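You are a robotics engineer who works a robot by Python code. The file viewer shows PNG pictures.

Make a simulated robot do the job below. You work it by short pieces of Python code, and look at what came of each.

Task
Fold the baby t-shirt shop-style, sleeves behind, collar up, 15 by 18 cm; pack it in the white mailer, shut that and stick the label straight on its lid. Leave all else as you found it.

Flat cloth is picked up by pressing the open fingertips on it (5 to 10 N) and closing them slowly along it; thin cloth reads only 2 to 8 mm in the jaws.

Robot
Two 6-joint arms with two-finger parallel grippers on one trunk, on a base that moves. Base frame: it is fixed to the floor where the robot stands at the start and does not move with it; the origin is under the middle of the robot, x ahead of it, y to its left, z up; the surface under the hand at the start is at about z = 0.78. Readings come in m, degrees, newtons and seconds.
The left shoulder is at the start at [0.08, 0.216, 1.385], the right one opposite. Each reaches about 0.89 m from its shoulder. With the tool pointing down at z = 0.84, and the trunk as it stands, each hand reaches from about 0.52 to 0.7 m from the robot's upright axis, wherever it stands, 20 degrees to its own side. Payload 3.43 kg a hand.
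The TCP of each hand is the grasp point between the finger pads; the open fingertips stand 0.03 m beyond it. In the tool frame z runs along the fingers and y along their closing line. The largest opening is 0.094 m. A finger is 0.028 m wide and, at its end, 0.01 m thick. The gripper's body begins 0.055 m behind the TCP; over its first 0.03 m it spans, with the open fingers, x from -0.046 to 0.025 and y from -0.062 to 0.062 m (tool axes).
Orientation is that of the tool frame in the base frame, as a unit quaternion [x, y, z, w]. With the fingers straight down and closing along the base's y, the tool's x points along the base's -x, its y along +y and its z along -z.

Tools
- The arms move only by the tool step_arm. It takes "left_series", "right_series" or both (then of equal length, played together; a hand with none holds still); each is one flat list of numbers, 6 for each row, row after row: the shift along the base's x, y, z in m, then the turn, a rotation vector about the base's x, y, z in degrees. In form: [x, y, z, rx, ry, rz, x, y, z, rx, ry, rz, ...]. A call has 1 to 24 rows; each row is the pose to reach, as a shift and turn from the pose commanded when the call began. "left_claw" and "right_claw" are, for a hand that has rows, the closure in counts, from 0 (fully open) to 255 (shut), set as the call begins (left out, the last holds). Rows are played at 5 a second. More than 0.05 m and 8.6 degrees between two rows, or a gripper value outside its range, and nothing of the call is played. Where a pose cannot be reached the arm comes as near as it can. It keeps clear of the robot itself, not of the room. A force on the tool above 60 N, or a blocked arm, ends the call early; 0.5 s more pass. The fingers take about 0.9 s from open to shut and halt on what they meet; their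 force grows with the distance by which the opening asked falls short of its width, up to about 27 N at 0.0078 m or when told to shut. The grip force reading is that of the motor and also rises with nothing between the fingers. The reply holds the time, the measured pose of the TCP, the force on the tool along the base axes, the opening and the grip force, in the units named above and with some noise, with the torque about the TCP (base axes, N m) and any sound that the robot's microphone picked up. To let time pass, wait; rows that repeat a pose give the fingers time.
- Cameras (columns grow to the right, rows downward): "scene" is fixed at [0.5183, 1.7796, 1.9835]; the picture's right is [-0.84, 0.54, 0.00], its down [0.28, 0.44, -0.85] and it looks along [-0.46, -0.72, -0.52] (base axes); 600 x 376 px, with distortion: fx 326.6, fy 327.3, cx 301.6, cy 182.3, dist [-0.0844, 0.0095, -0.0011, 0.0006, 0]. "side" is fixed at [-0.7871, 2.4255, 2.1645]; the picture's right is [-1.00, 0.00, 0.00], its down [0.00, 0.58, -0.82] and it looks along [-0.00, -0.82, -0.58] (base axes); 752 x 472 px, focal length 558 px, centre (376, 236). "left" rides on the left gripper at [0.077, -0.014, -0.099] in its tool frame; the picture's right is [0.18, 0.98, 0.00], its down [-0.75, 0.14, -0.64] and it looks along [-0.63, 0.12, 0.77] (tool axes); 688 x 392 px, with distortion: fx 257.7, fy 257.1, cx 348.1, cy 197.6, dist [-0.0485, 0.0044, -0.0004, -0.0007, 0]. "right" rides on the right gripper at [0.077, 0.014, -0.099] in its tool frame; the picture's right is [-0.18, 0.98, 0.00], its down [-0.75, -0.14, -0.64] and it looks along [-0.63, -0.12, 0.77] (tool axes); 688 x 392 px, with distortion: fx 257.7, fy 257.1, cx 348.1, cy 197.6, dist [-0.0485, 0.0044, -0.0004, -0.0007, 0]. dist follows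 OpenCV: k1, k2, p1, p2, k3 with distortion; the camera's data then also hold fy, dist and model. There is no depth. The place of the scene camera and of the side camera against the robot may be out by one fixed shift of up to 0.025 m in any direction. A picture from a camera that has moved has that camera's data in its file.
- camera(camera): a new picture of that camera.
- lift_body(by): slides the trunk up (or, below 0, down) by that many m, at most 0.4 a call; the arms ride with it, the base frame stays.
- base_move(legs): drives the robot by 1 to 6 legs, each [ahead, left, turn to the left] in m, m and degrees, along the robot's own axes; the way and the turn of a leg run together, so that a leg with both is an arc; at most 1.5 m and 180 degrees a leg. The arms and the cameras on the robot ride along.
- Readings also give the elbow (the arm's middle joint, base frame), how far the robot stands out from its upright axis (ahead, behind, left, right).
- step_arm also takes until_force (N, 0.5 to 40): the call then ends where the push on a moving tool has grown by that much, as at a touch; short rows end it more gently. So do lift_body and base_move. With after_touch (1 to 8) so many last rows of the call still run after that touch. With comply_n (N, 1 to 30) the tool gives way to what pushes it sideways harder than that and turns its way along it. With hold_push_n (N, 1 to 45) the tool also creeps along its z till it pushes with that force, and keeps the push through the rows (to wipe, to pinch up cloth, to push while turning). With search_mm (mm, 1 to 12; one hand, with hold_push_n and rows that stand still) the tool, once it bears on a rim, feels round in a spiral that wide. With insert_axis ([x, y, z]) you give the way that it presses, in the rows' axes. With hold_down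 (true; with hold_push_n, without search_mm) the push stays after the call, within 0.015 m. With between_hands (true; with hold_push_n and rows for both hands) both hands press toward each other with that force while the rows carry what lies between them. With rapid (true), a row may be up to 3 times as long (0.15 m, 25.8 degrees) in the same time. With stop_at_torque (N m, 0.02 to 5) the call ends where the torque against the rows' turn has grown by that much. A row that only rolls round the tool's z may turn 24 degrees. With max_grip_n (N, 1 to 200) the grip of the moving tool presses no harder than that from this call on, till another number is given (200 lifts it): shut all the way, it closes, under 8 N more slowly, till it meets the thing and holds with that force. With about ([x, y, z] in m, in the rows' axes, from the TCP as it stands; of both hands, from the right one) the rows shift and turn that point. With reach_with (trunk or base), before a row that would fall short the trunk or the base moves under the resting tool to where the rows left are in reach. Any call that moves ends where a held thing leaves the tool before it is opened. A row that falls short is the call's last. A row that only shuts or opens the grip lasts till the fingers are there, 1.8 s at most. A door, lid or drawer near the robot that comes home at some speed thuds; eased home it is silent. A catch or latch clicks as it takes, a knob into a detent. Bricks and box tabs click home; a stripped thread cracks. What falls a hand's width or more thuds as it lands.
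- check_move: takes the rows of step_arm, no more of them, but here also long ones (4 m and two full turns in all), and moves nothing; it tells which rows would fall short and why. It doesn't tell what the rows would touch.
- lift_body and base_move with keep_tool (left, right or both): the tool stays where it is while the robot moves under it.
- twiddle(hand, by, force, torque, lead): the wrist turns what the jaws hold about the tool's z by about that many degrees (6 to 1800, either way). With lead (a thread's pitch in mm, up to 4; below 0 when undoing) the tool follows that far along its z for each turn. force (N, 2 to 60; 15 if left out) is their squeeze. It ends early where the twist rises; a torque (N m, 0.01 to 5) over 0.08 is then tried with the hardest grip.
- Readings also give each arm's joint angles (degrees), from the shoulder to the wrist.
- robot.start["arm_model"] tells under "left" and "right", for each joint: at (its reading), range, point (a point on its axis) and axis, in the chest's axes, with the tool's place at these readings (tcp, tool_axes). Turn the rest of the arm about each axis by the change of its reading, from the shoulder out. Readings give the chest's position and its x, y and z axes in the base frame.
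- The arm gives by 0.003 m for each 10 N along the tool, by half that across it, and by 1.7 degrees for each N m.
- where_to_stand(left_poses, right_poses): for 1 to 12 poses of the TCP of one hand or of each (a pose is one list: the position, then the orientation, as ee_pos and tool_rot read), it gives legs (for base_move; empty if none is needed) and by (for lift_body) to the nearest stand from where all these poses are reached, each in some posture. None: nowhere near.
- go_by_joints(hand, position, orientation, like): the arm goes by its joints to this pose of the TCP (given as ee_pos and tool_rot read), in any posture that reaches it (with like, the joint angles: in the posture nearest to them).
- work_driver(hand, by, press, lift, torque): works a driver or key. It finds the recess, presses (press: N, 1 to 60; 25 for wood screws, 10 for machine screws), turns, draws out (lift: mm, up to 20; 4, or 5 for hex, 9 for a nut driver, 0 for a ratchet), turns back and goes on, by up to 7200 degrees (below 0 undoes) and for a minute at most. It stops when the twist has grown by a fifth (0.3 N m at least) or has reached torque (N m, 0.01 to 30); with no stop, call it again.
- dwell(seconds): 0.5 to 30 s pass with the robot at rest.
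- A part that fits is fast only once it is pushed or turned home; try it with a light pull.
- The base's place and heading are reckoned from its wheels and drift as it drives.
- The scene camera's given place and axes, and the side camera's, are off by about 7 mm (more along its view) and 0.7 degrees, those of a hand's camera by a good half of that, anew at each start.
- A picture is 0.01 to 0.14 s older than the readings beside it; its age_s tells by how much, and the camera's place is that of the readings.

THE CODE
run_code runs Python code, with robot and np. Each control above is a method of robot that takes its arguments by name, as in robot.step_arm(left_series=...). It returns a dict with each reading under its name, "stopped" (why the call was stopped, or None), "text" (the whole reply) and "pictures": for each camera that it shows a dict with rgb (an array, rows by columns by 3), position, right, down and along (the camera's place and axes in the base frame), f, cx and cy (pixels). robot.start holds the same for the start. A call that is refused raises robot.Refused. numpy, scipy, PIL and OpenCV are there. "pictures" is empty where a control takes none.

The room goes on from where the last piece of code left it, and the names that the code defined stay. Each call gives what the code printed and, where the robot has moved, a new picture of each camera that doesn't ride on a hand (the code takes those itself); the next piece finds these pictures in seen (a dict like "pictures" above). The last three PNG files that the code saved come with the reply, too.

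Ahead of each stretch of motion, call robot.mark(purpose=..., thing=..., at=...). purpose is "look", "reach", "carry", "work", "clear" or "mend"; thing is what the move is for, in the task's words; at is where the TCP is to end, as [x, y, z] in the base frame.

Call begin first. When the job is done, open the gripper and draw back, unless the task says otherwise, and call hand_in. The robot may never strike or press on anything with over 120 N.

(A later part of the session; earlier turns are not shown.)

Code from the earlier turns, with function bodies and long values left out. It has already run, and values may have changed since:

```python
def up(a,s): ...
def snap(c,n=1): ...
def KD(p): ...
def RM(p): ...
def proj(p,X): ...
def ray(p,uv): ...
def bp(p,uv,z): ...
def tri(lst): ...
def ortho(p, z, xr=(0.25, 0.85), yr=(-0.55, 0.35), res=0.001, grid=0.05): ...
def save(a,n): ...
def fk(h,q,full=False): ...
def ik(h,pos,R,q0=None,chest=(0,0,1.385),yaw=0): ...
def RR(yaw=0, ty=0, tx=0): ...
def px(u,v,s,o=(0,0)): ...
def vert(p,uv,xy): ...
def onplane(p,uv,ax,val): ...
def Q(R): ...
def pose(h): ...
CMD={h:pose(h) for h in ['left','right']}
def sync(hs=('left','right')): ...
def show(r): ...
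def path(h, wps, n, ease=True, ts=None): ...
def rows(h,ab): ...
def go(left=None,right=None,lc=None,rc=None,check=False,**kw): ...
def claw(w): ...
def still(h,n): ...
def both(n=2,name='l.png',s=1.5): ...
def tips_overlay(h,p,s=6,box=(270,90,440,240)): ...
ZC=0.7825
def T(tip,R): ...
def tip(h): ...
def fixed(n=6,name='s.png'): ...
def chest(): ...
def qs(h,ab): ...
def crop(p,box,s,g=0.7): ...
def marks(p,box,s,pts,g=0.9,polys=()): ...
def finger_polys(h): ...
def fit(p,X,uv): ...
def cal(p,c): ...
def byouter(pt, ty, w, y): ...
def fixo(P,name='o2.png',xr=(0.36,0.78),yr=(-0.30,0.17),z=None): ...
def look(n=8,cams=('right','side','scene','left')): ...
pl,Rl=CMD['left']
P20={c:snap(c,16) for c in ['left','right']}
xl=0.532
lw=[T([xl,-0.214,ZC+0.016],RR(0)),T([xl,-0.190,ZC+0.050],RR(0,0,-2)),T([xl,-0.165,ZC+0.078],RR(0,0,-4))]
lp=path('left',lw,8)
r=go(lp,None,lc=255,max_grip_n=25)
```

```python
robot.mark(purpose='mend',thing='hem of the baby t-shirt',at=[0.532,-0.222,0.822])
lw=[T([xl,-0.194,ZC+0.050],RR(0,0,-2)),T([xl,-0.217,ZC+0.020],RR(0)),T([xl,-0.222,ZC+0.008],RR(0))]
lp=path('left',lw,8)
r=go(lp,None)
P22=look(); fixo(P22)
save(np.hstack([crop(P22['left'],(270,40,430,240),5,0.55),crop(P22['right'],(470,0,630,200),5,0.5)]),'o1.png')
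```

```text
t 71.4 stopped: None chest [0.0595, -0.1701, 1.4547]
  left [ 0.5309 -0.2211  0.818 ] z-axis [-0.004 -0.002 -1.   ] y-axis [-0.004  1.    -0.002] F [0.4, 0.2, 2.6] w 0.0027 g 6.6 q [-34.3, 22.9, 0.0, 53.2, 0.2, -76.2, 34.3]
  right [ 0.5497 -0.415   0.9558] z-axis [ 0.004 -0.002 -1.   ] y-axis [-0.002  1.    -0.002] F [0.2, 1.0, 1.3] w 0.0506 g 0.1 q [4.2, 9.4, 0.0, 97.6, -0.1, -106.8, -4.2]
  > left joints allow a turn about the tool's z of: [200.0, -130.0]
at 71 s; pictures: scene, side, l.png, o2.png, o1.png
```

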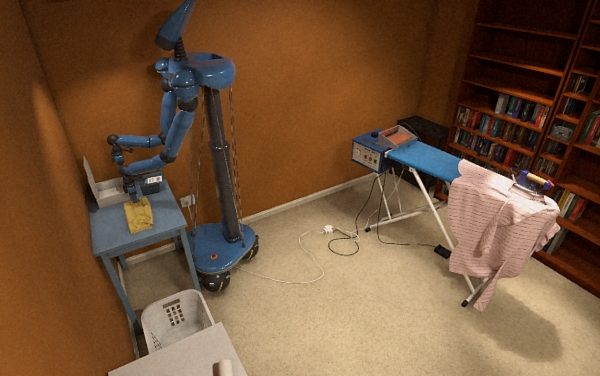

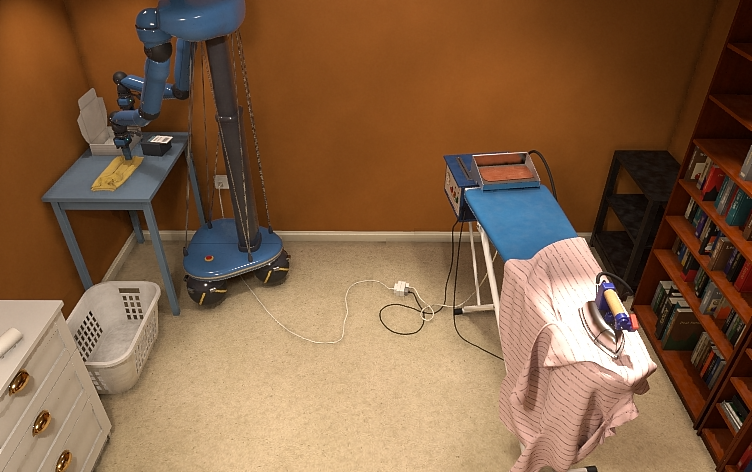

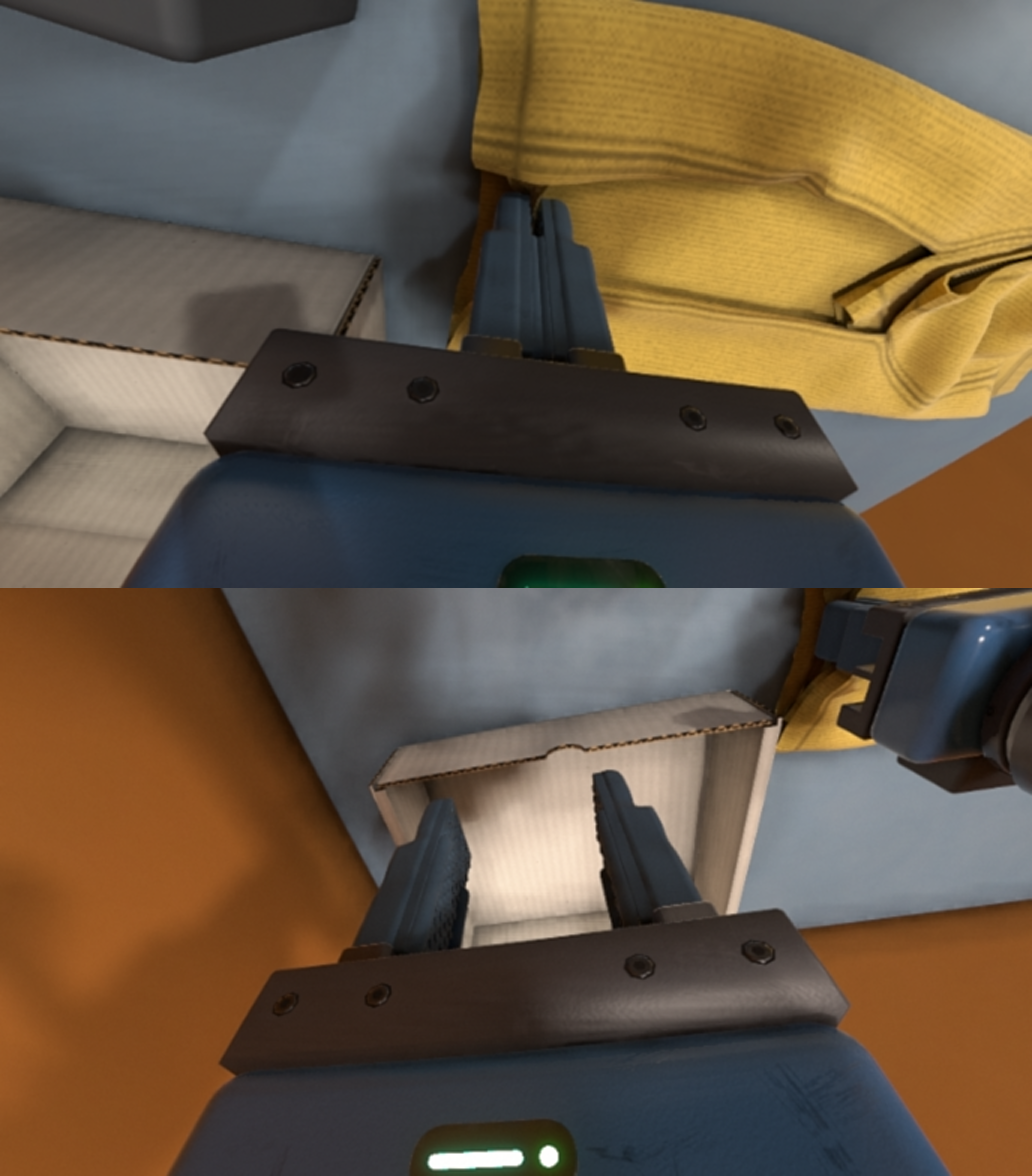

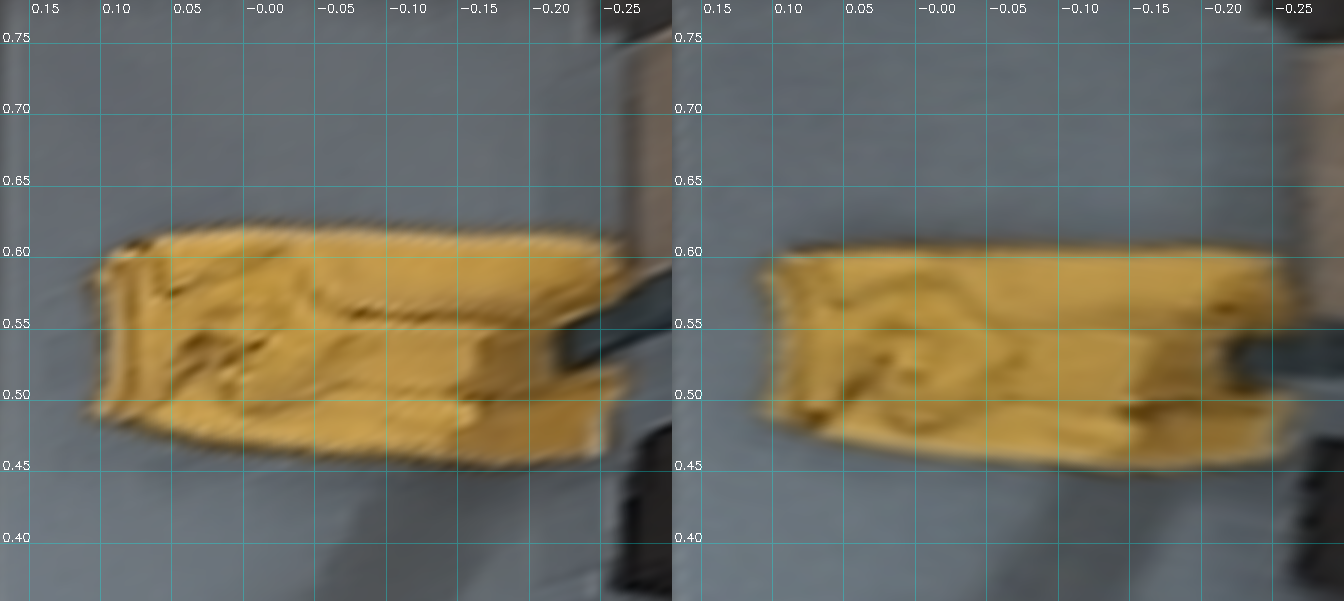

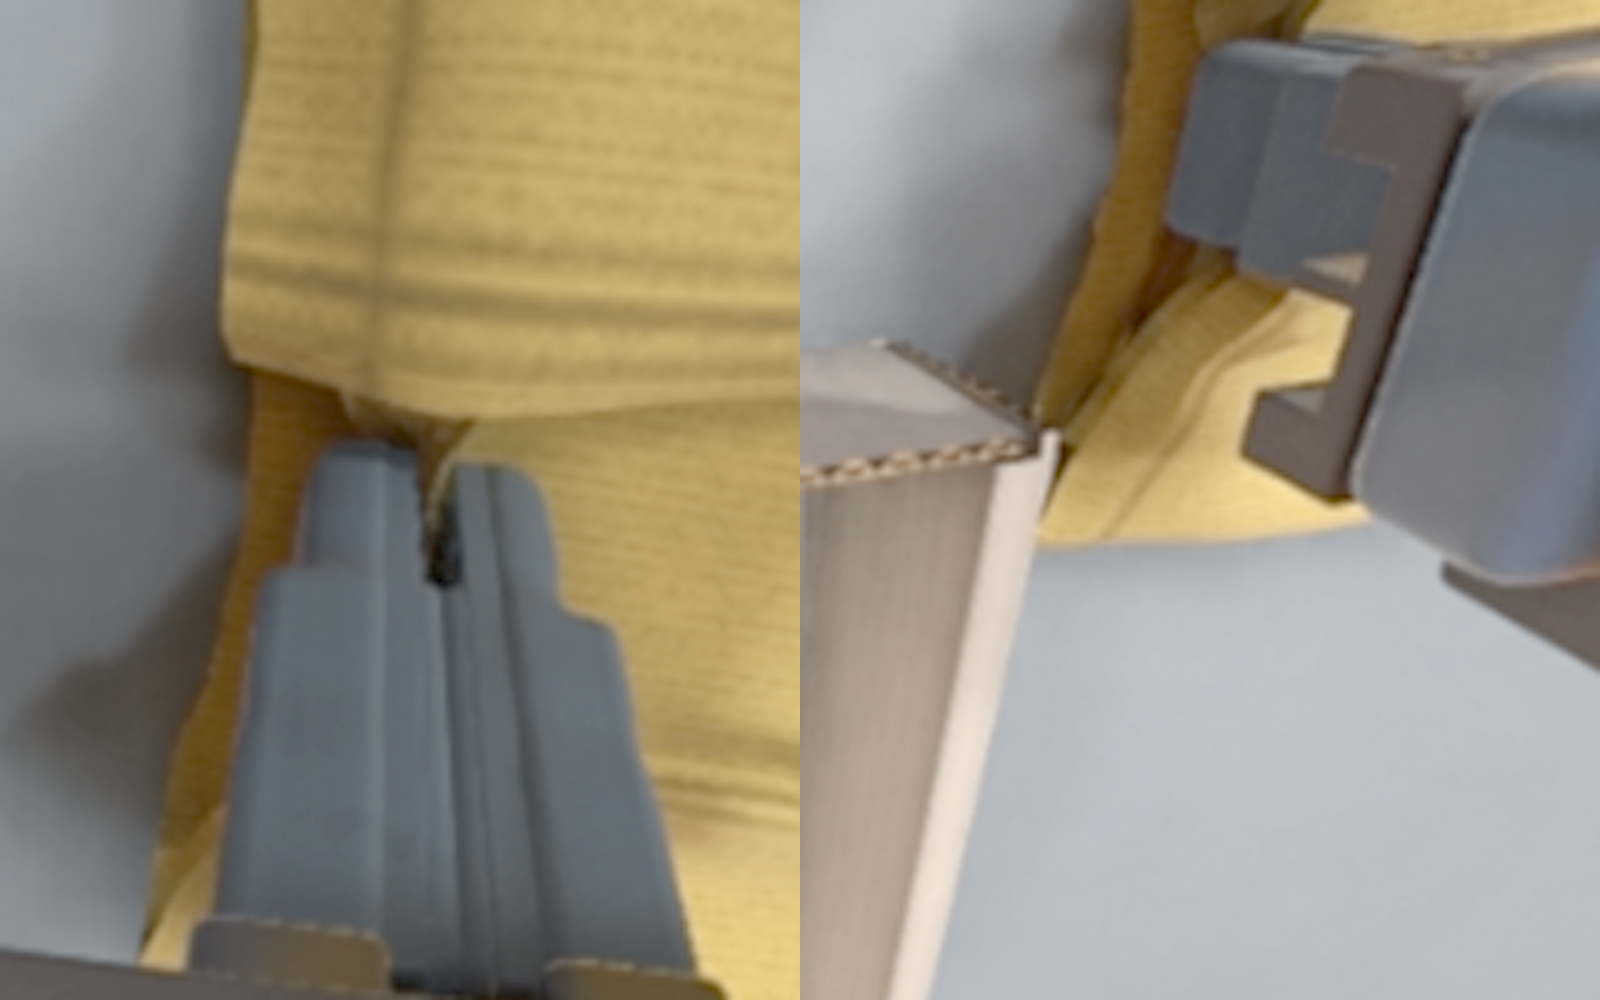

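```python
xl=0.5315
lw=[T([xl,-0.223,0.790],RR(0)),T([xl,-0.219,0.806],RR(0)),T([xl,-0.193,0.806],RR(0)),T([xl,-0.191,0.794],RR(0)),T([xl,-0.203,0.7885],RR(0)),T([xl,-0.2125,0.7875],RR(0))]
lp=path('left',lw,14,ts=[0.22,0.4,0.6,0.73,0.87,1],ease=False)
r=go(lp,None,lc=claw(0.035))
P23=look(); 
save(np.hstack([crop(P23['left'],(270,40,430,240),5,0.55),crop(P23['right'],(470,0,630,200),5,0.5)]),'o1.png')
```

```text
t 75.3 stopped: None chest [0.0596, -0.1701, 1.4547]
  left [ 0.5306 -0.2113  0.8145] z-axis [-0.004 -0.002 -1.   ] y-axis [-0.004  1.    -0.002] F [0.5, 2.5, 0.7] w 0.0347 g 0.0 q [-33.3, 21.9, 0.0, 54.1, 0.2, -76.1, 33.3]
  right [ 0.5498 -0.415   0.9557] z-axis [ 0.004 -0.002 -1.   ] y-axis [-0.002  1.    -0.002] F [0.1, 1.0, 1.3] w 0.0506 g 0.1 q [4.2, 9.4, 0.0, 97.6, -0.1, -106.8, -4.2]
  > left joints allow a turn about the tool's z of: [200.0, -130.0]
at 75 s; pictures: scene, side, l.png, o1.png
```

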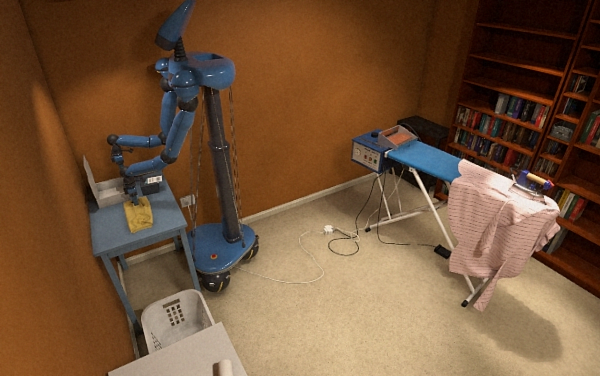

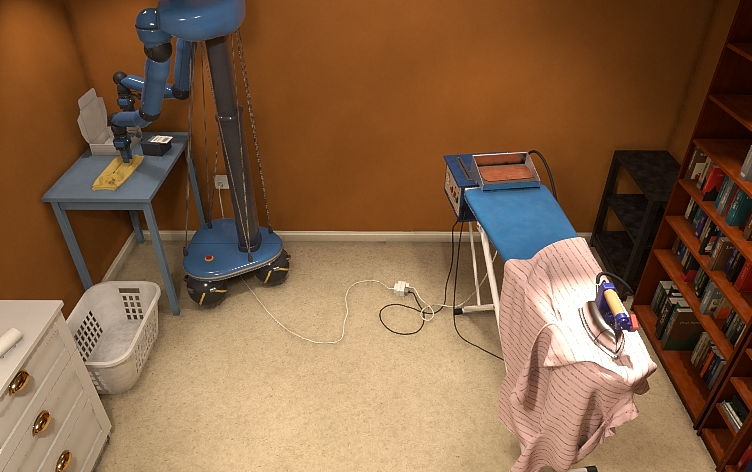

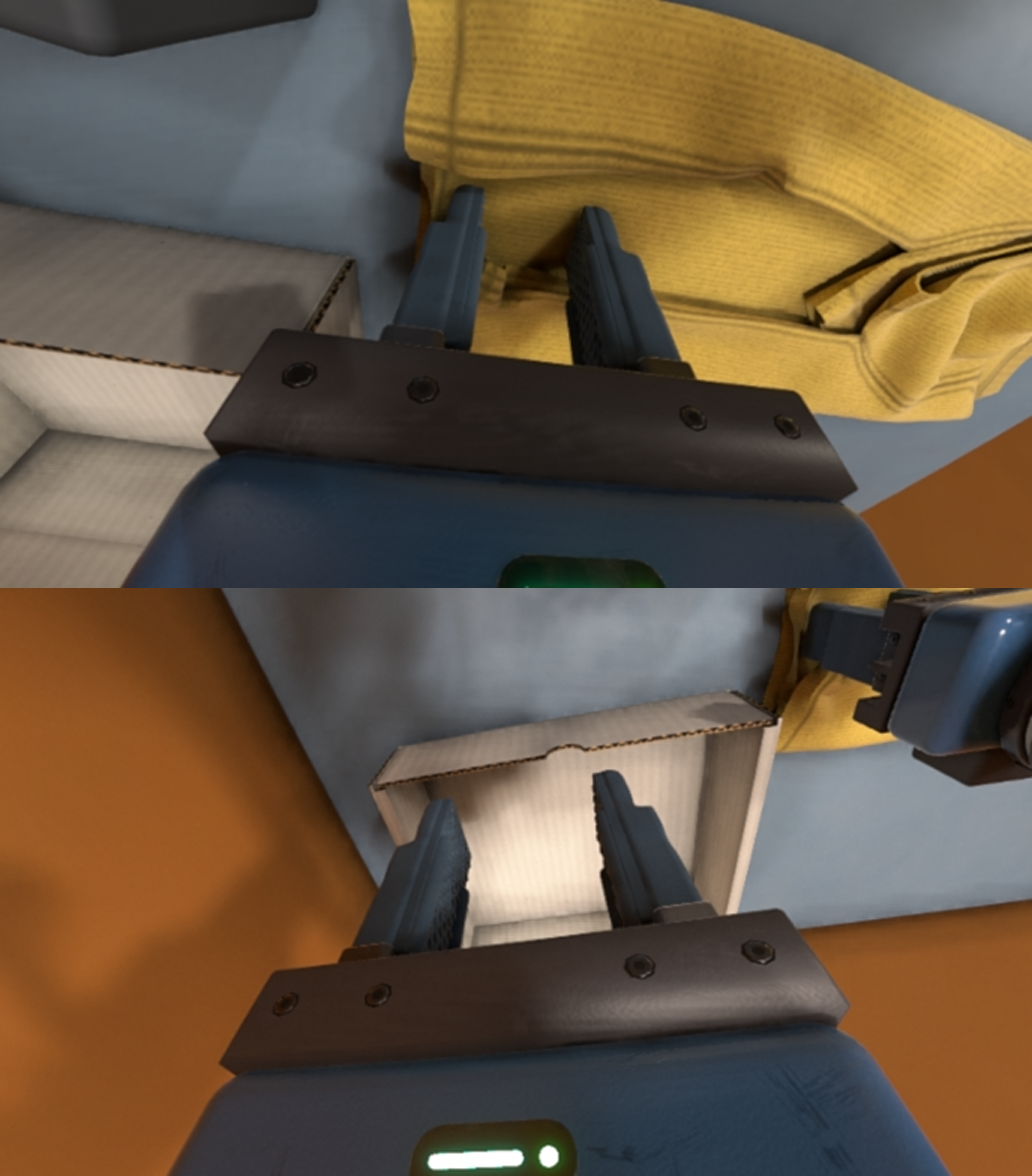

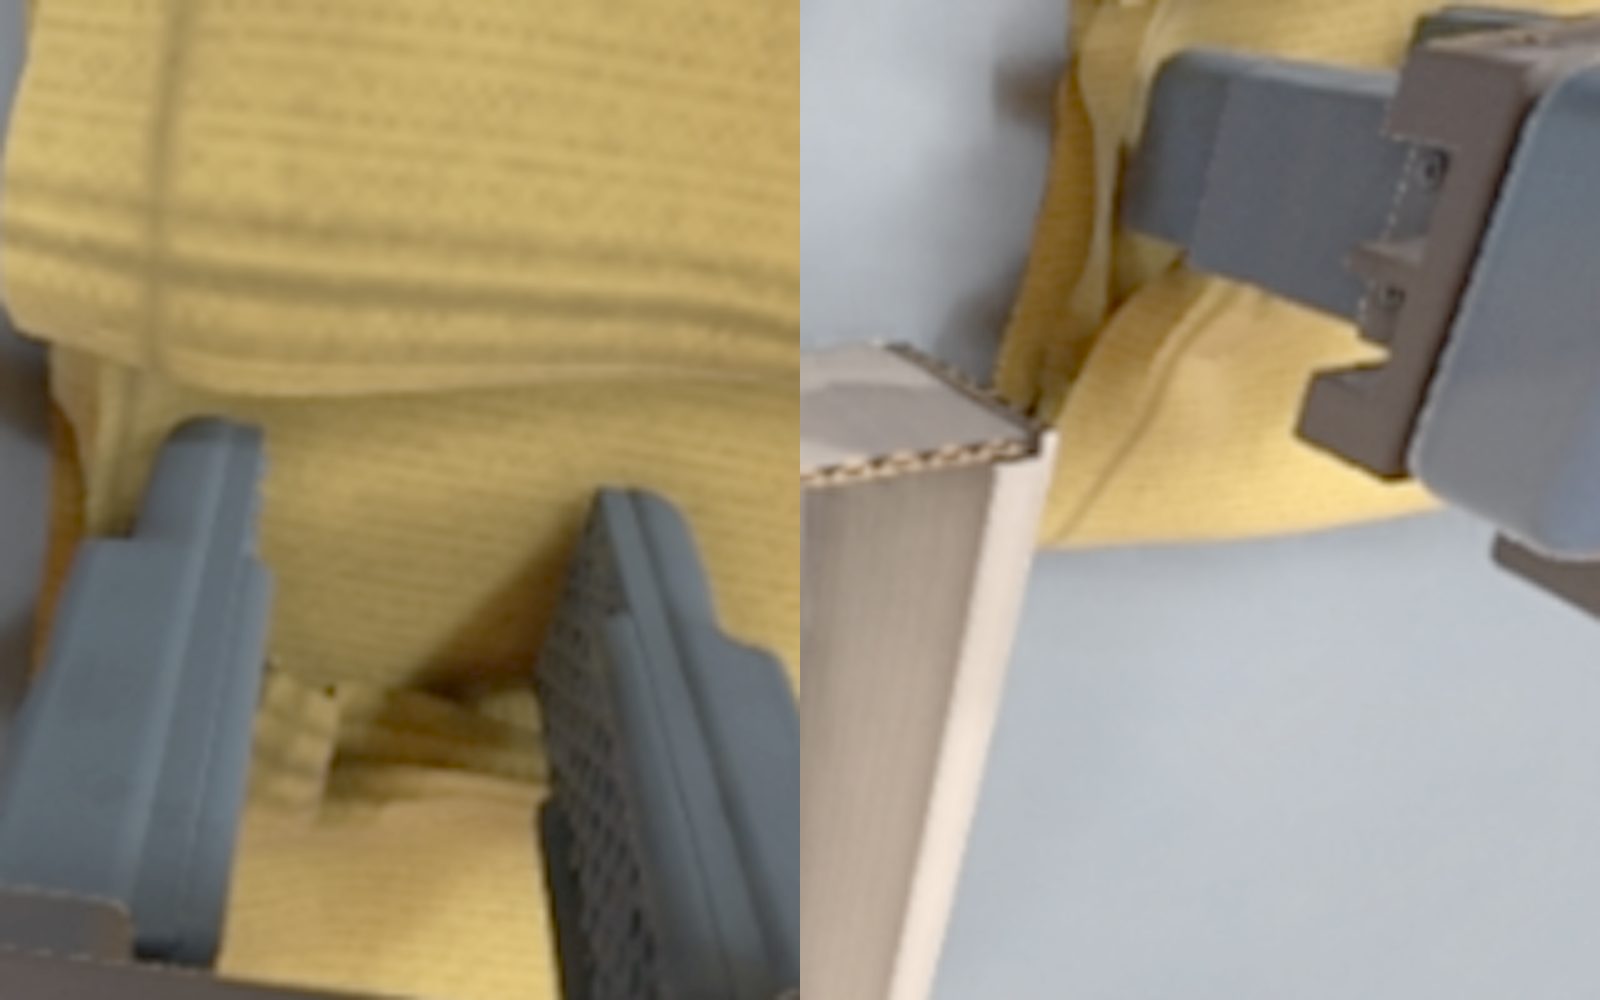

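```python
sync(['left']); pl,Rl=CMD['left']
r=go([(pl+[0,0,-0.001],Rl)]*5,None,hold_push_n=8)
if r['left_wrist_force'][2]>4.5:
    r=go(still('left',6),None,lc=255,hold_push_n=8,max_grip_n=7.5)
P24=look(); fixo(P24)
save(np.hstack([crop(P24['left'],(270,40,430,240),5,0.55),crop(P24['right'],(470,0,630,200),5,0.5)]),'o1.png')
```

```text
t 76.5 stopped: None chest [0.0583, -0.1697, 1.4547]
  left [ 0.5308 -0.2114  0.8125] z-axis [-0.002 -0.002 -1.   ] y-axis [-0.004  1.    -0.002] F [-0.5, 2.6, 8.2] w 0.0347 g 0.1 q [-33.3, 22.3, 0.0, 53.0, 0.2, -75.4, 33.3]
  right [ 0.5489 -0.4147  0.9561] z-axis [ 0.004 -0.002 -1.   ] y-axis [-0.002  1.    -0.002] F [0.9, 0.6, 0.3] w 0.0506 g 0.1 q [4.2, 9.4, 0.0, 97.6, -0.1, -106.8, -4.2]
  > left joints allow a turn about the tool's z of: [200.0, -130.0]
  (sync left )
t 80.1 stopped: None chest [0.0589, -0.17, 1.4547]
  left [ 0.5312 -0.2124  0.8126] z-axis [-0.002 -0.    -1.   ] y-axis [-0.002  1.     0.   ] F [0.6, -0.4, 7.9] w 0.0042 g 9.6 q [-33.4, 22.4, 0.0, 52.9, 0.1, -75.4, 33.4]
  right [ 0.5494 -0.4149  0.956 ] z-axis [ 0.004 -0.002 -1.   ] y-axis [-0.002  1.    -0.002] F [0.8, 0.3, 0.3] w 0.0506 g 0.1 q [4.2, 9.4, 0.0, 97.6, -0.1, -106.8, -4.2]
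  > left joints allow a turn about the tool's z of: [200.0, -130.0]
  (sync left )
at 80 s; pictures: scene, side, l.png, o2.png, o1.png
```

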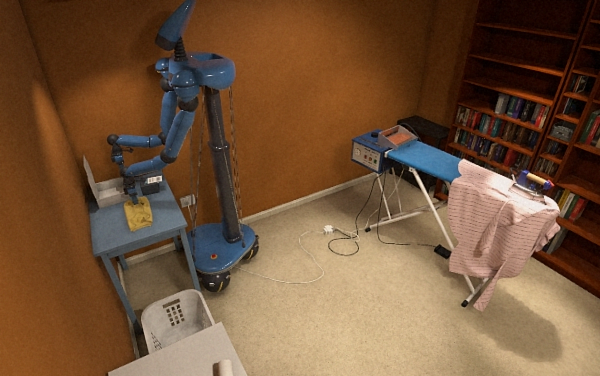

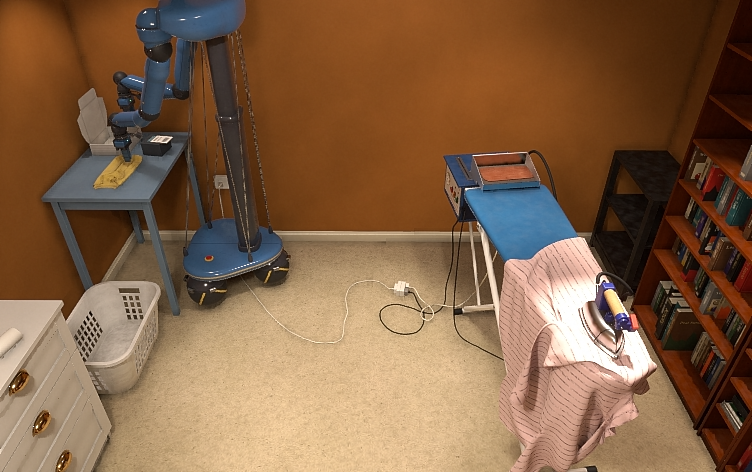

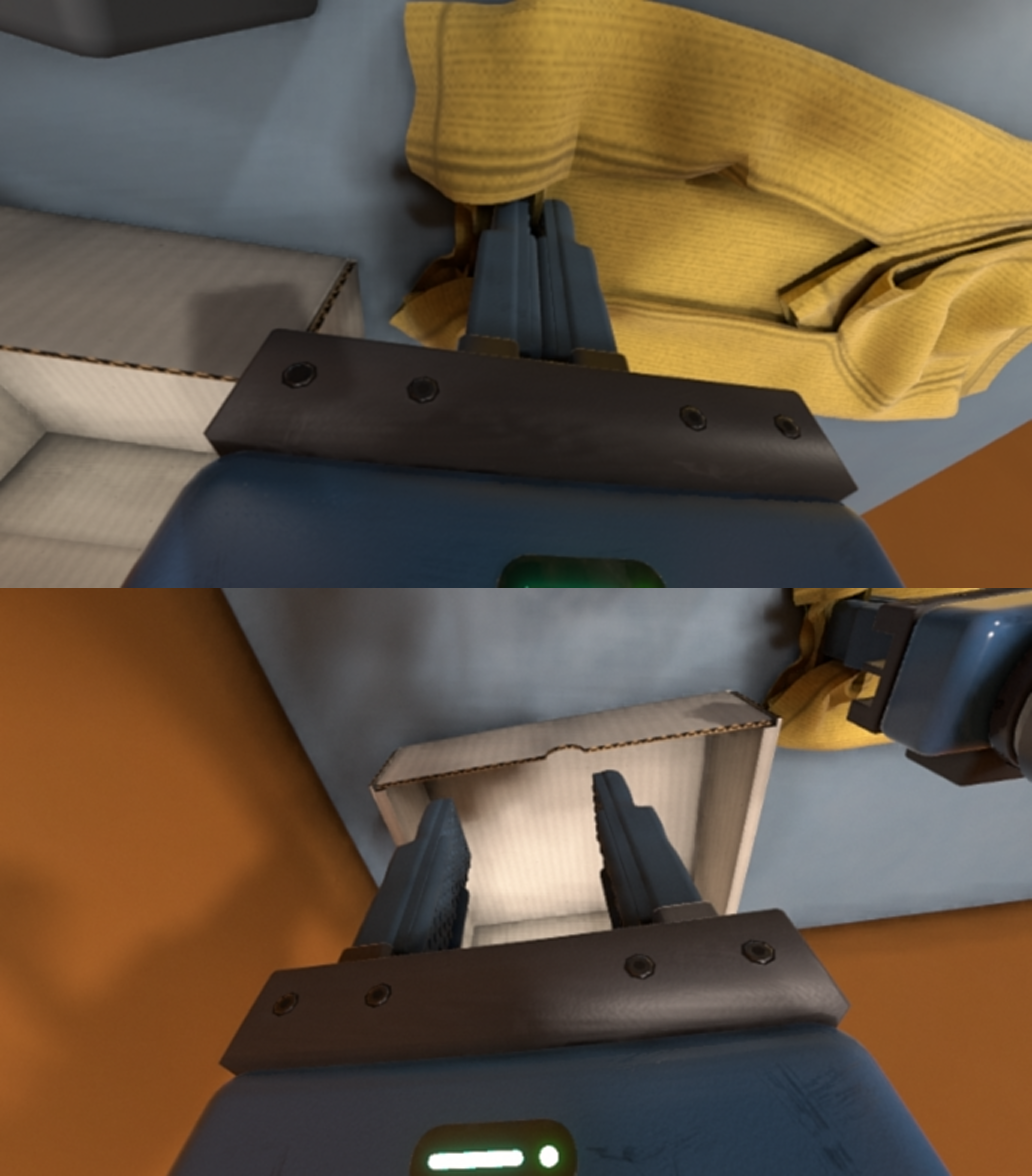

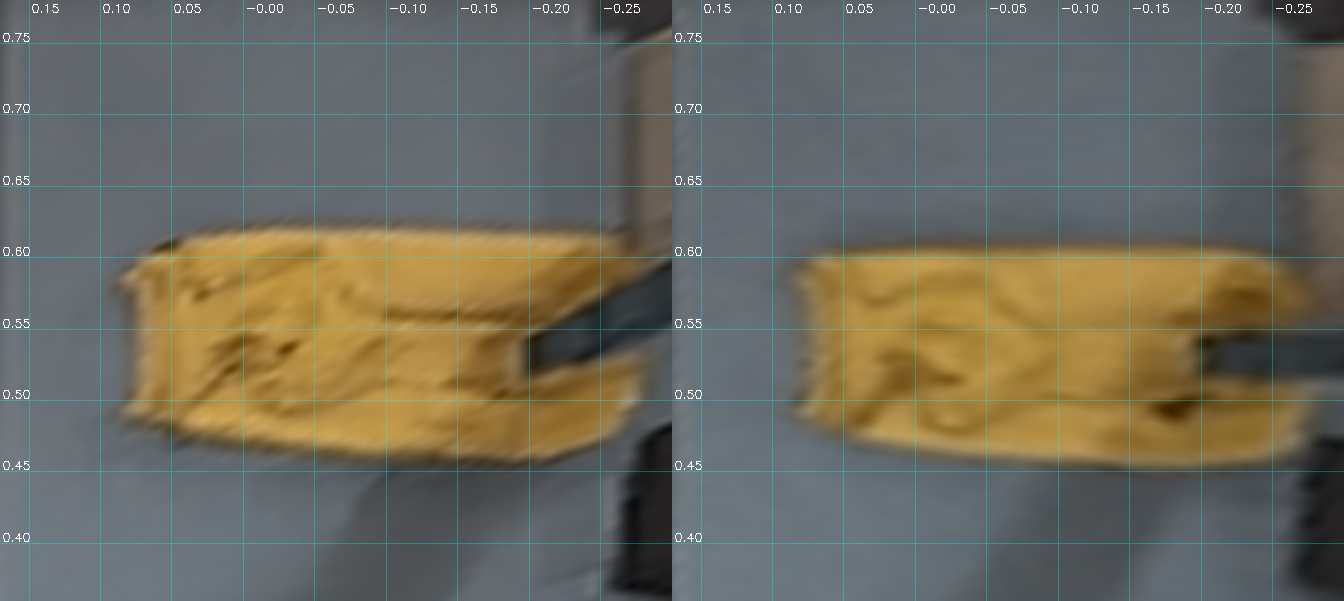

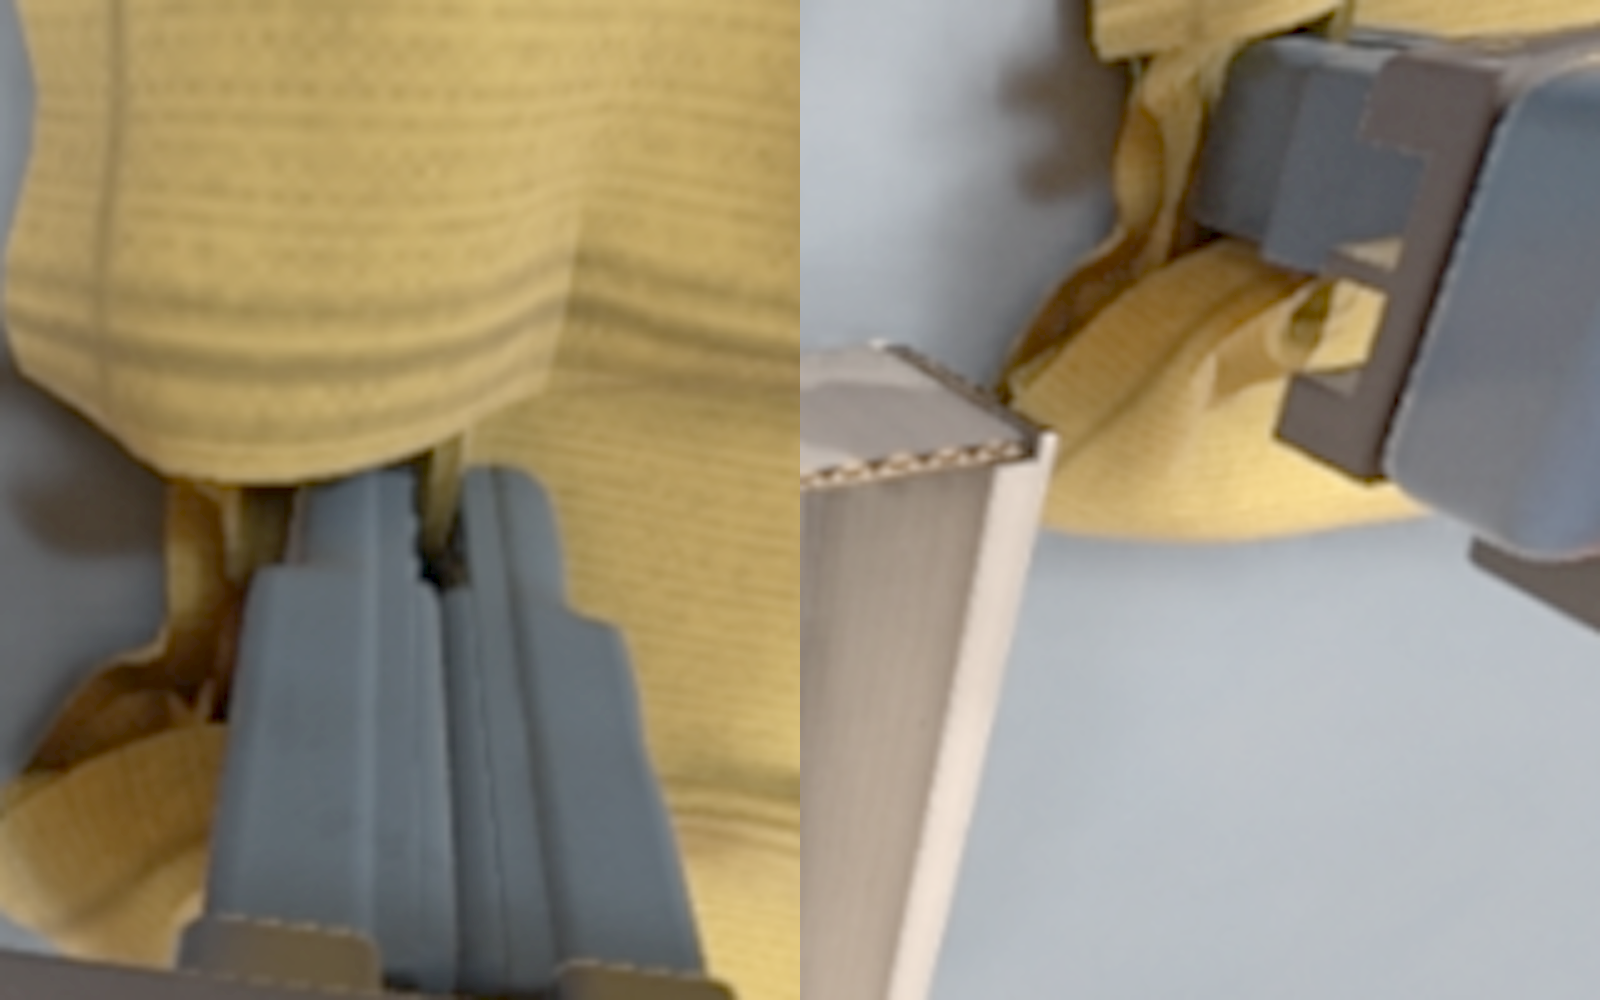

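```python
robot.mark(purpose='work',thing='fold the baby t-shirt in half, hem to collar',at=[0.535,0.02,0.835])
xl=0.5325
lw=[T([xl,-0.208,ZC+0.016],RR(0)),T([xl,-0.170,ZC+0.064],RR(0,0,-4)),T([xl+0.001,-0.115,ZC+0.106],RR(0,0,-12)),T([xl+0.002,-0.075,ZC+0.108],RR(0,0,-19))]
lp=path('left',lw,13); print(qs('left',lp))
r=go(lp,None,lc=255,max_grip_n=20)
P25=look(); _=fixed()
```

```text
[(-78, 56, 0.0), (-80, 60, 0.0), (-83, 65, 0.0), (-85, 70, 0.0), (-88, 75, 0.0), (-90, 79, 0.0), (-93, 84, 0.0), (-95, 88, 0.0), (-96, 90, 0.0), (-96, 91, 0.0), (-96, 92, 0.0), (-96, 92, 0.0), (-97, 92, 0.0)]
t 83.2 stopped: None chest [0.0597, -0.1699, 1.4547]
  left [ 0.5336 -0.0642  0.9161] z-axis [-0.002 -0.324 -0.946] y-axis [ 0.002  0.946 -0.324] F [-0.3, -0.5, 0.7] w 0.0038 g 15.3 q [-6.4, 6.5, 0.0, 92.2, 18.9, -96.3, 8.7]
  right [ 0.5498 -0.4149  0.9556] z-axis [ 0.004 -0.002 -1.   ] y-axis [-0.002  1.    -0.002] F [0.1, 0.3, 0.3] w 0.0506 g 0.0 q [4.2, 9.4, 0.0, 97.6, -0.1, -106.9, -4.2]
  > left joints allow a turn about the tool's z of: [180.0, -160.0]
at 83 s; pictures: scene, side, l.png, s.png
```

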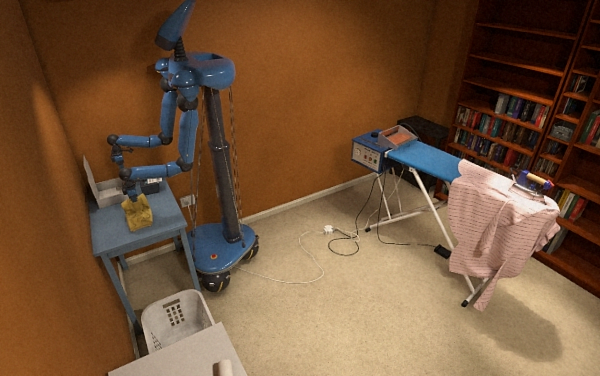

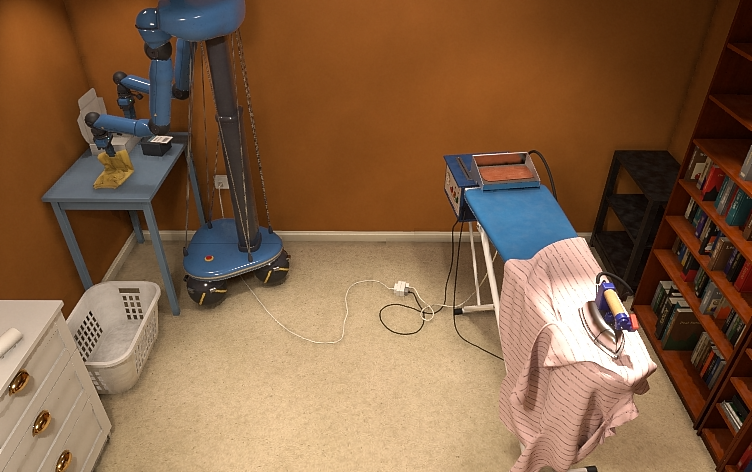

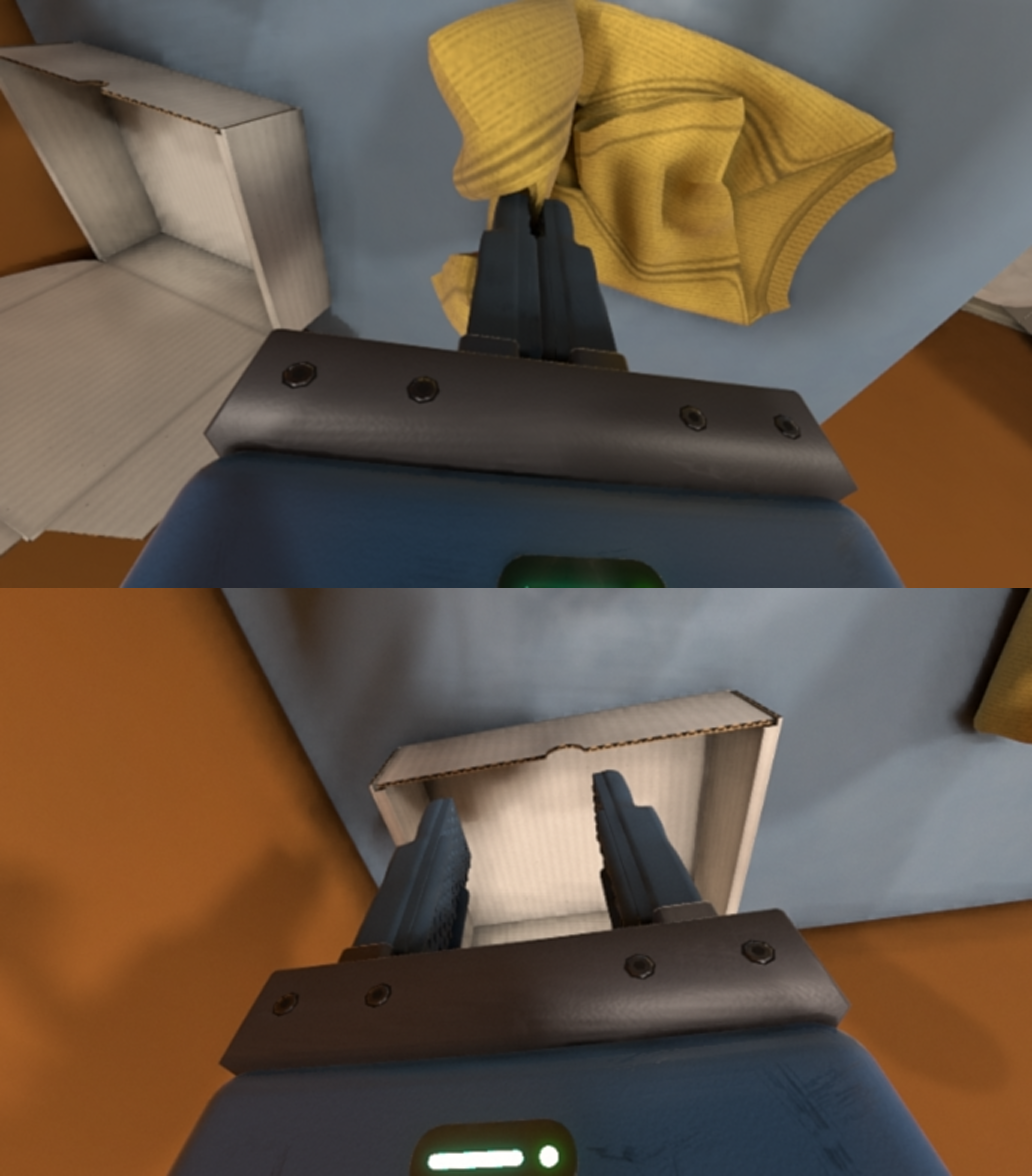

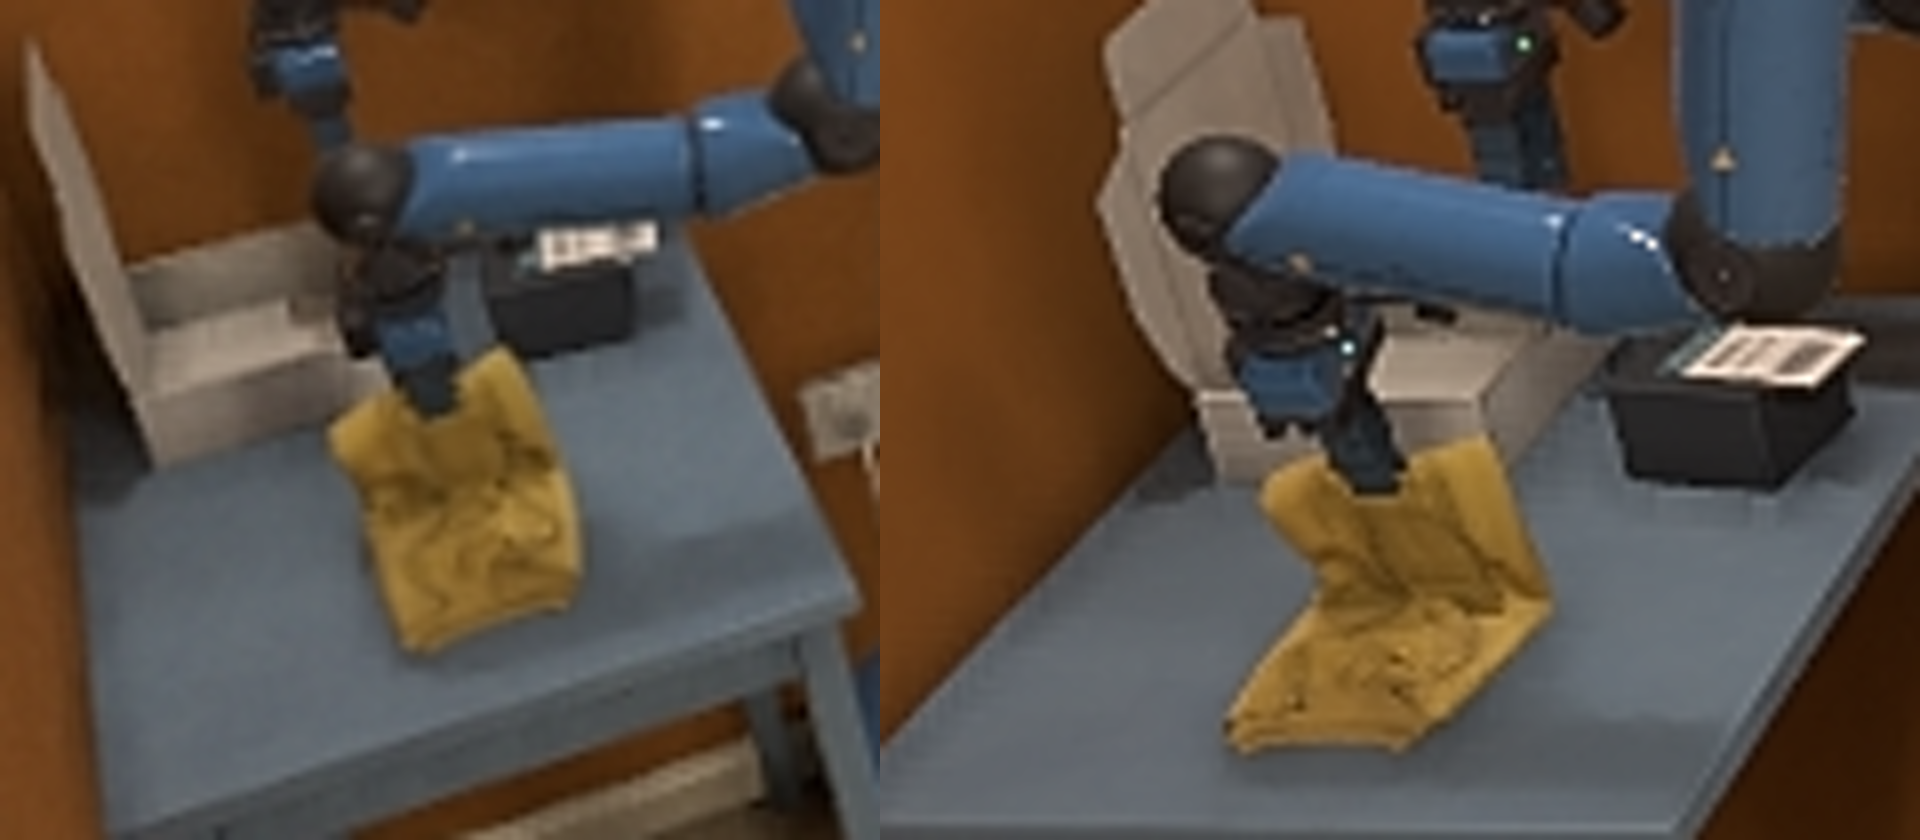

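```python
print(bp(P25['left'],[px(896,173,1.5),px(788,310,1.5)],0.783))
lw=[T([0.535,-0.035,ZC+0.086],RR(0,0,-29)),T([0.535,-0.008,ZC+0.054],RR(0,0,-38)),T([0.535,0.002,ZC+0.032],RR(0,0,-43))]
lp=path('left',lw,11); print(qs('left',lp))
r=go(lp,None)
P26=look(); _=fixed(); fixo(P26)
```

```text
[[0.4915 0.081  0.783 ]
 [0.5838 0.0815 0.783 ]]
[(-96, 92, 0.0), (-96, 91, 0.0), (-95, 90, 0.0), (-95, 88, 0.0), (-94, 85, 0.0), (-93, 81, 0.0), (-92, 77, 0.0), (-91, 73, 0.0), (-91, 68, 0.0), (-90, 64, 0.0), (-89, 61, 0.0)]
t 86.0 stopped: None chest [0.0598, -0.1698, 1.4547]
  left [0.5342 0.0234 0.8338] z-axis [ 0.002 -0.681 -0.732] y-axis [ 0.001  0.732 -0.681] F [-0.9, 0.7, 3.5] w 0.0037 g 15.3 q [16.4, 13.0, 0.0, 60.6, 40.8, -88.6, -23.1]
  right [ 0.5499 -0.4148  0.9556] z-axis [ 0.004 -0.002 -1.   ] y-axis [-0.002  1.    -0.002] F [0.1, 0.3, 0.2] w 0.0506 g 0.0 q [4.2, 9.4, 0.0, 97.6, -0.1, -106.8, -4.2]
  > left joints allow a turn about the tool's z of: [140.0, -190.0]
at 86 s; pictures: scene, side, l.png, s.png, o2.png
```

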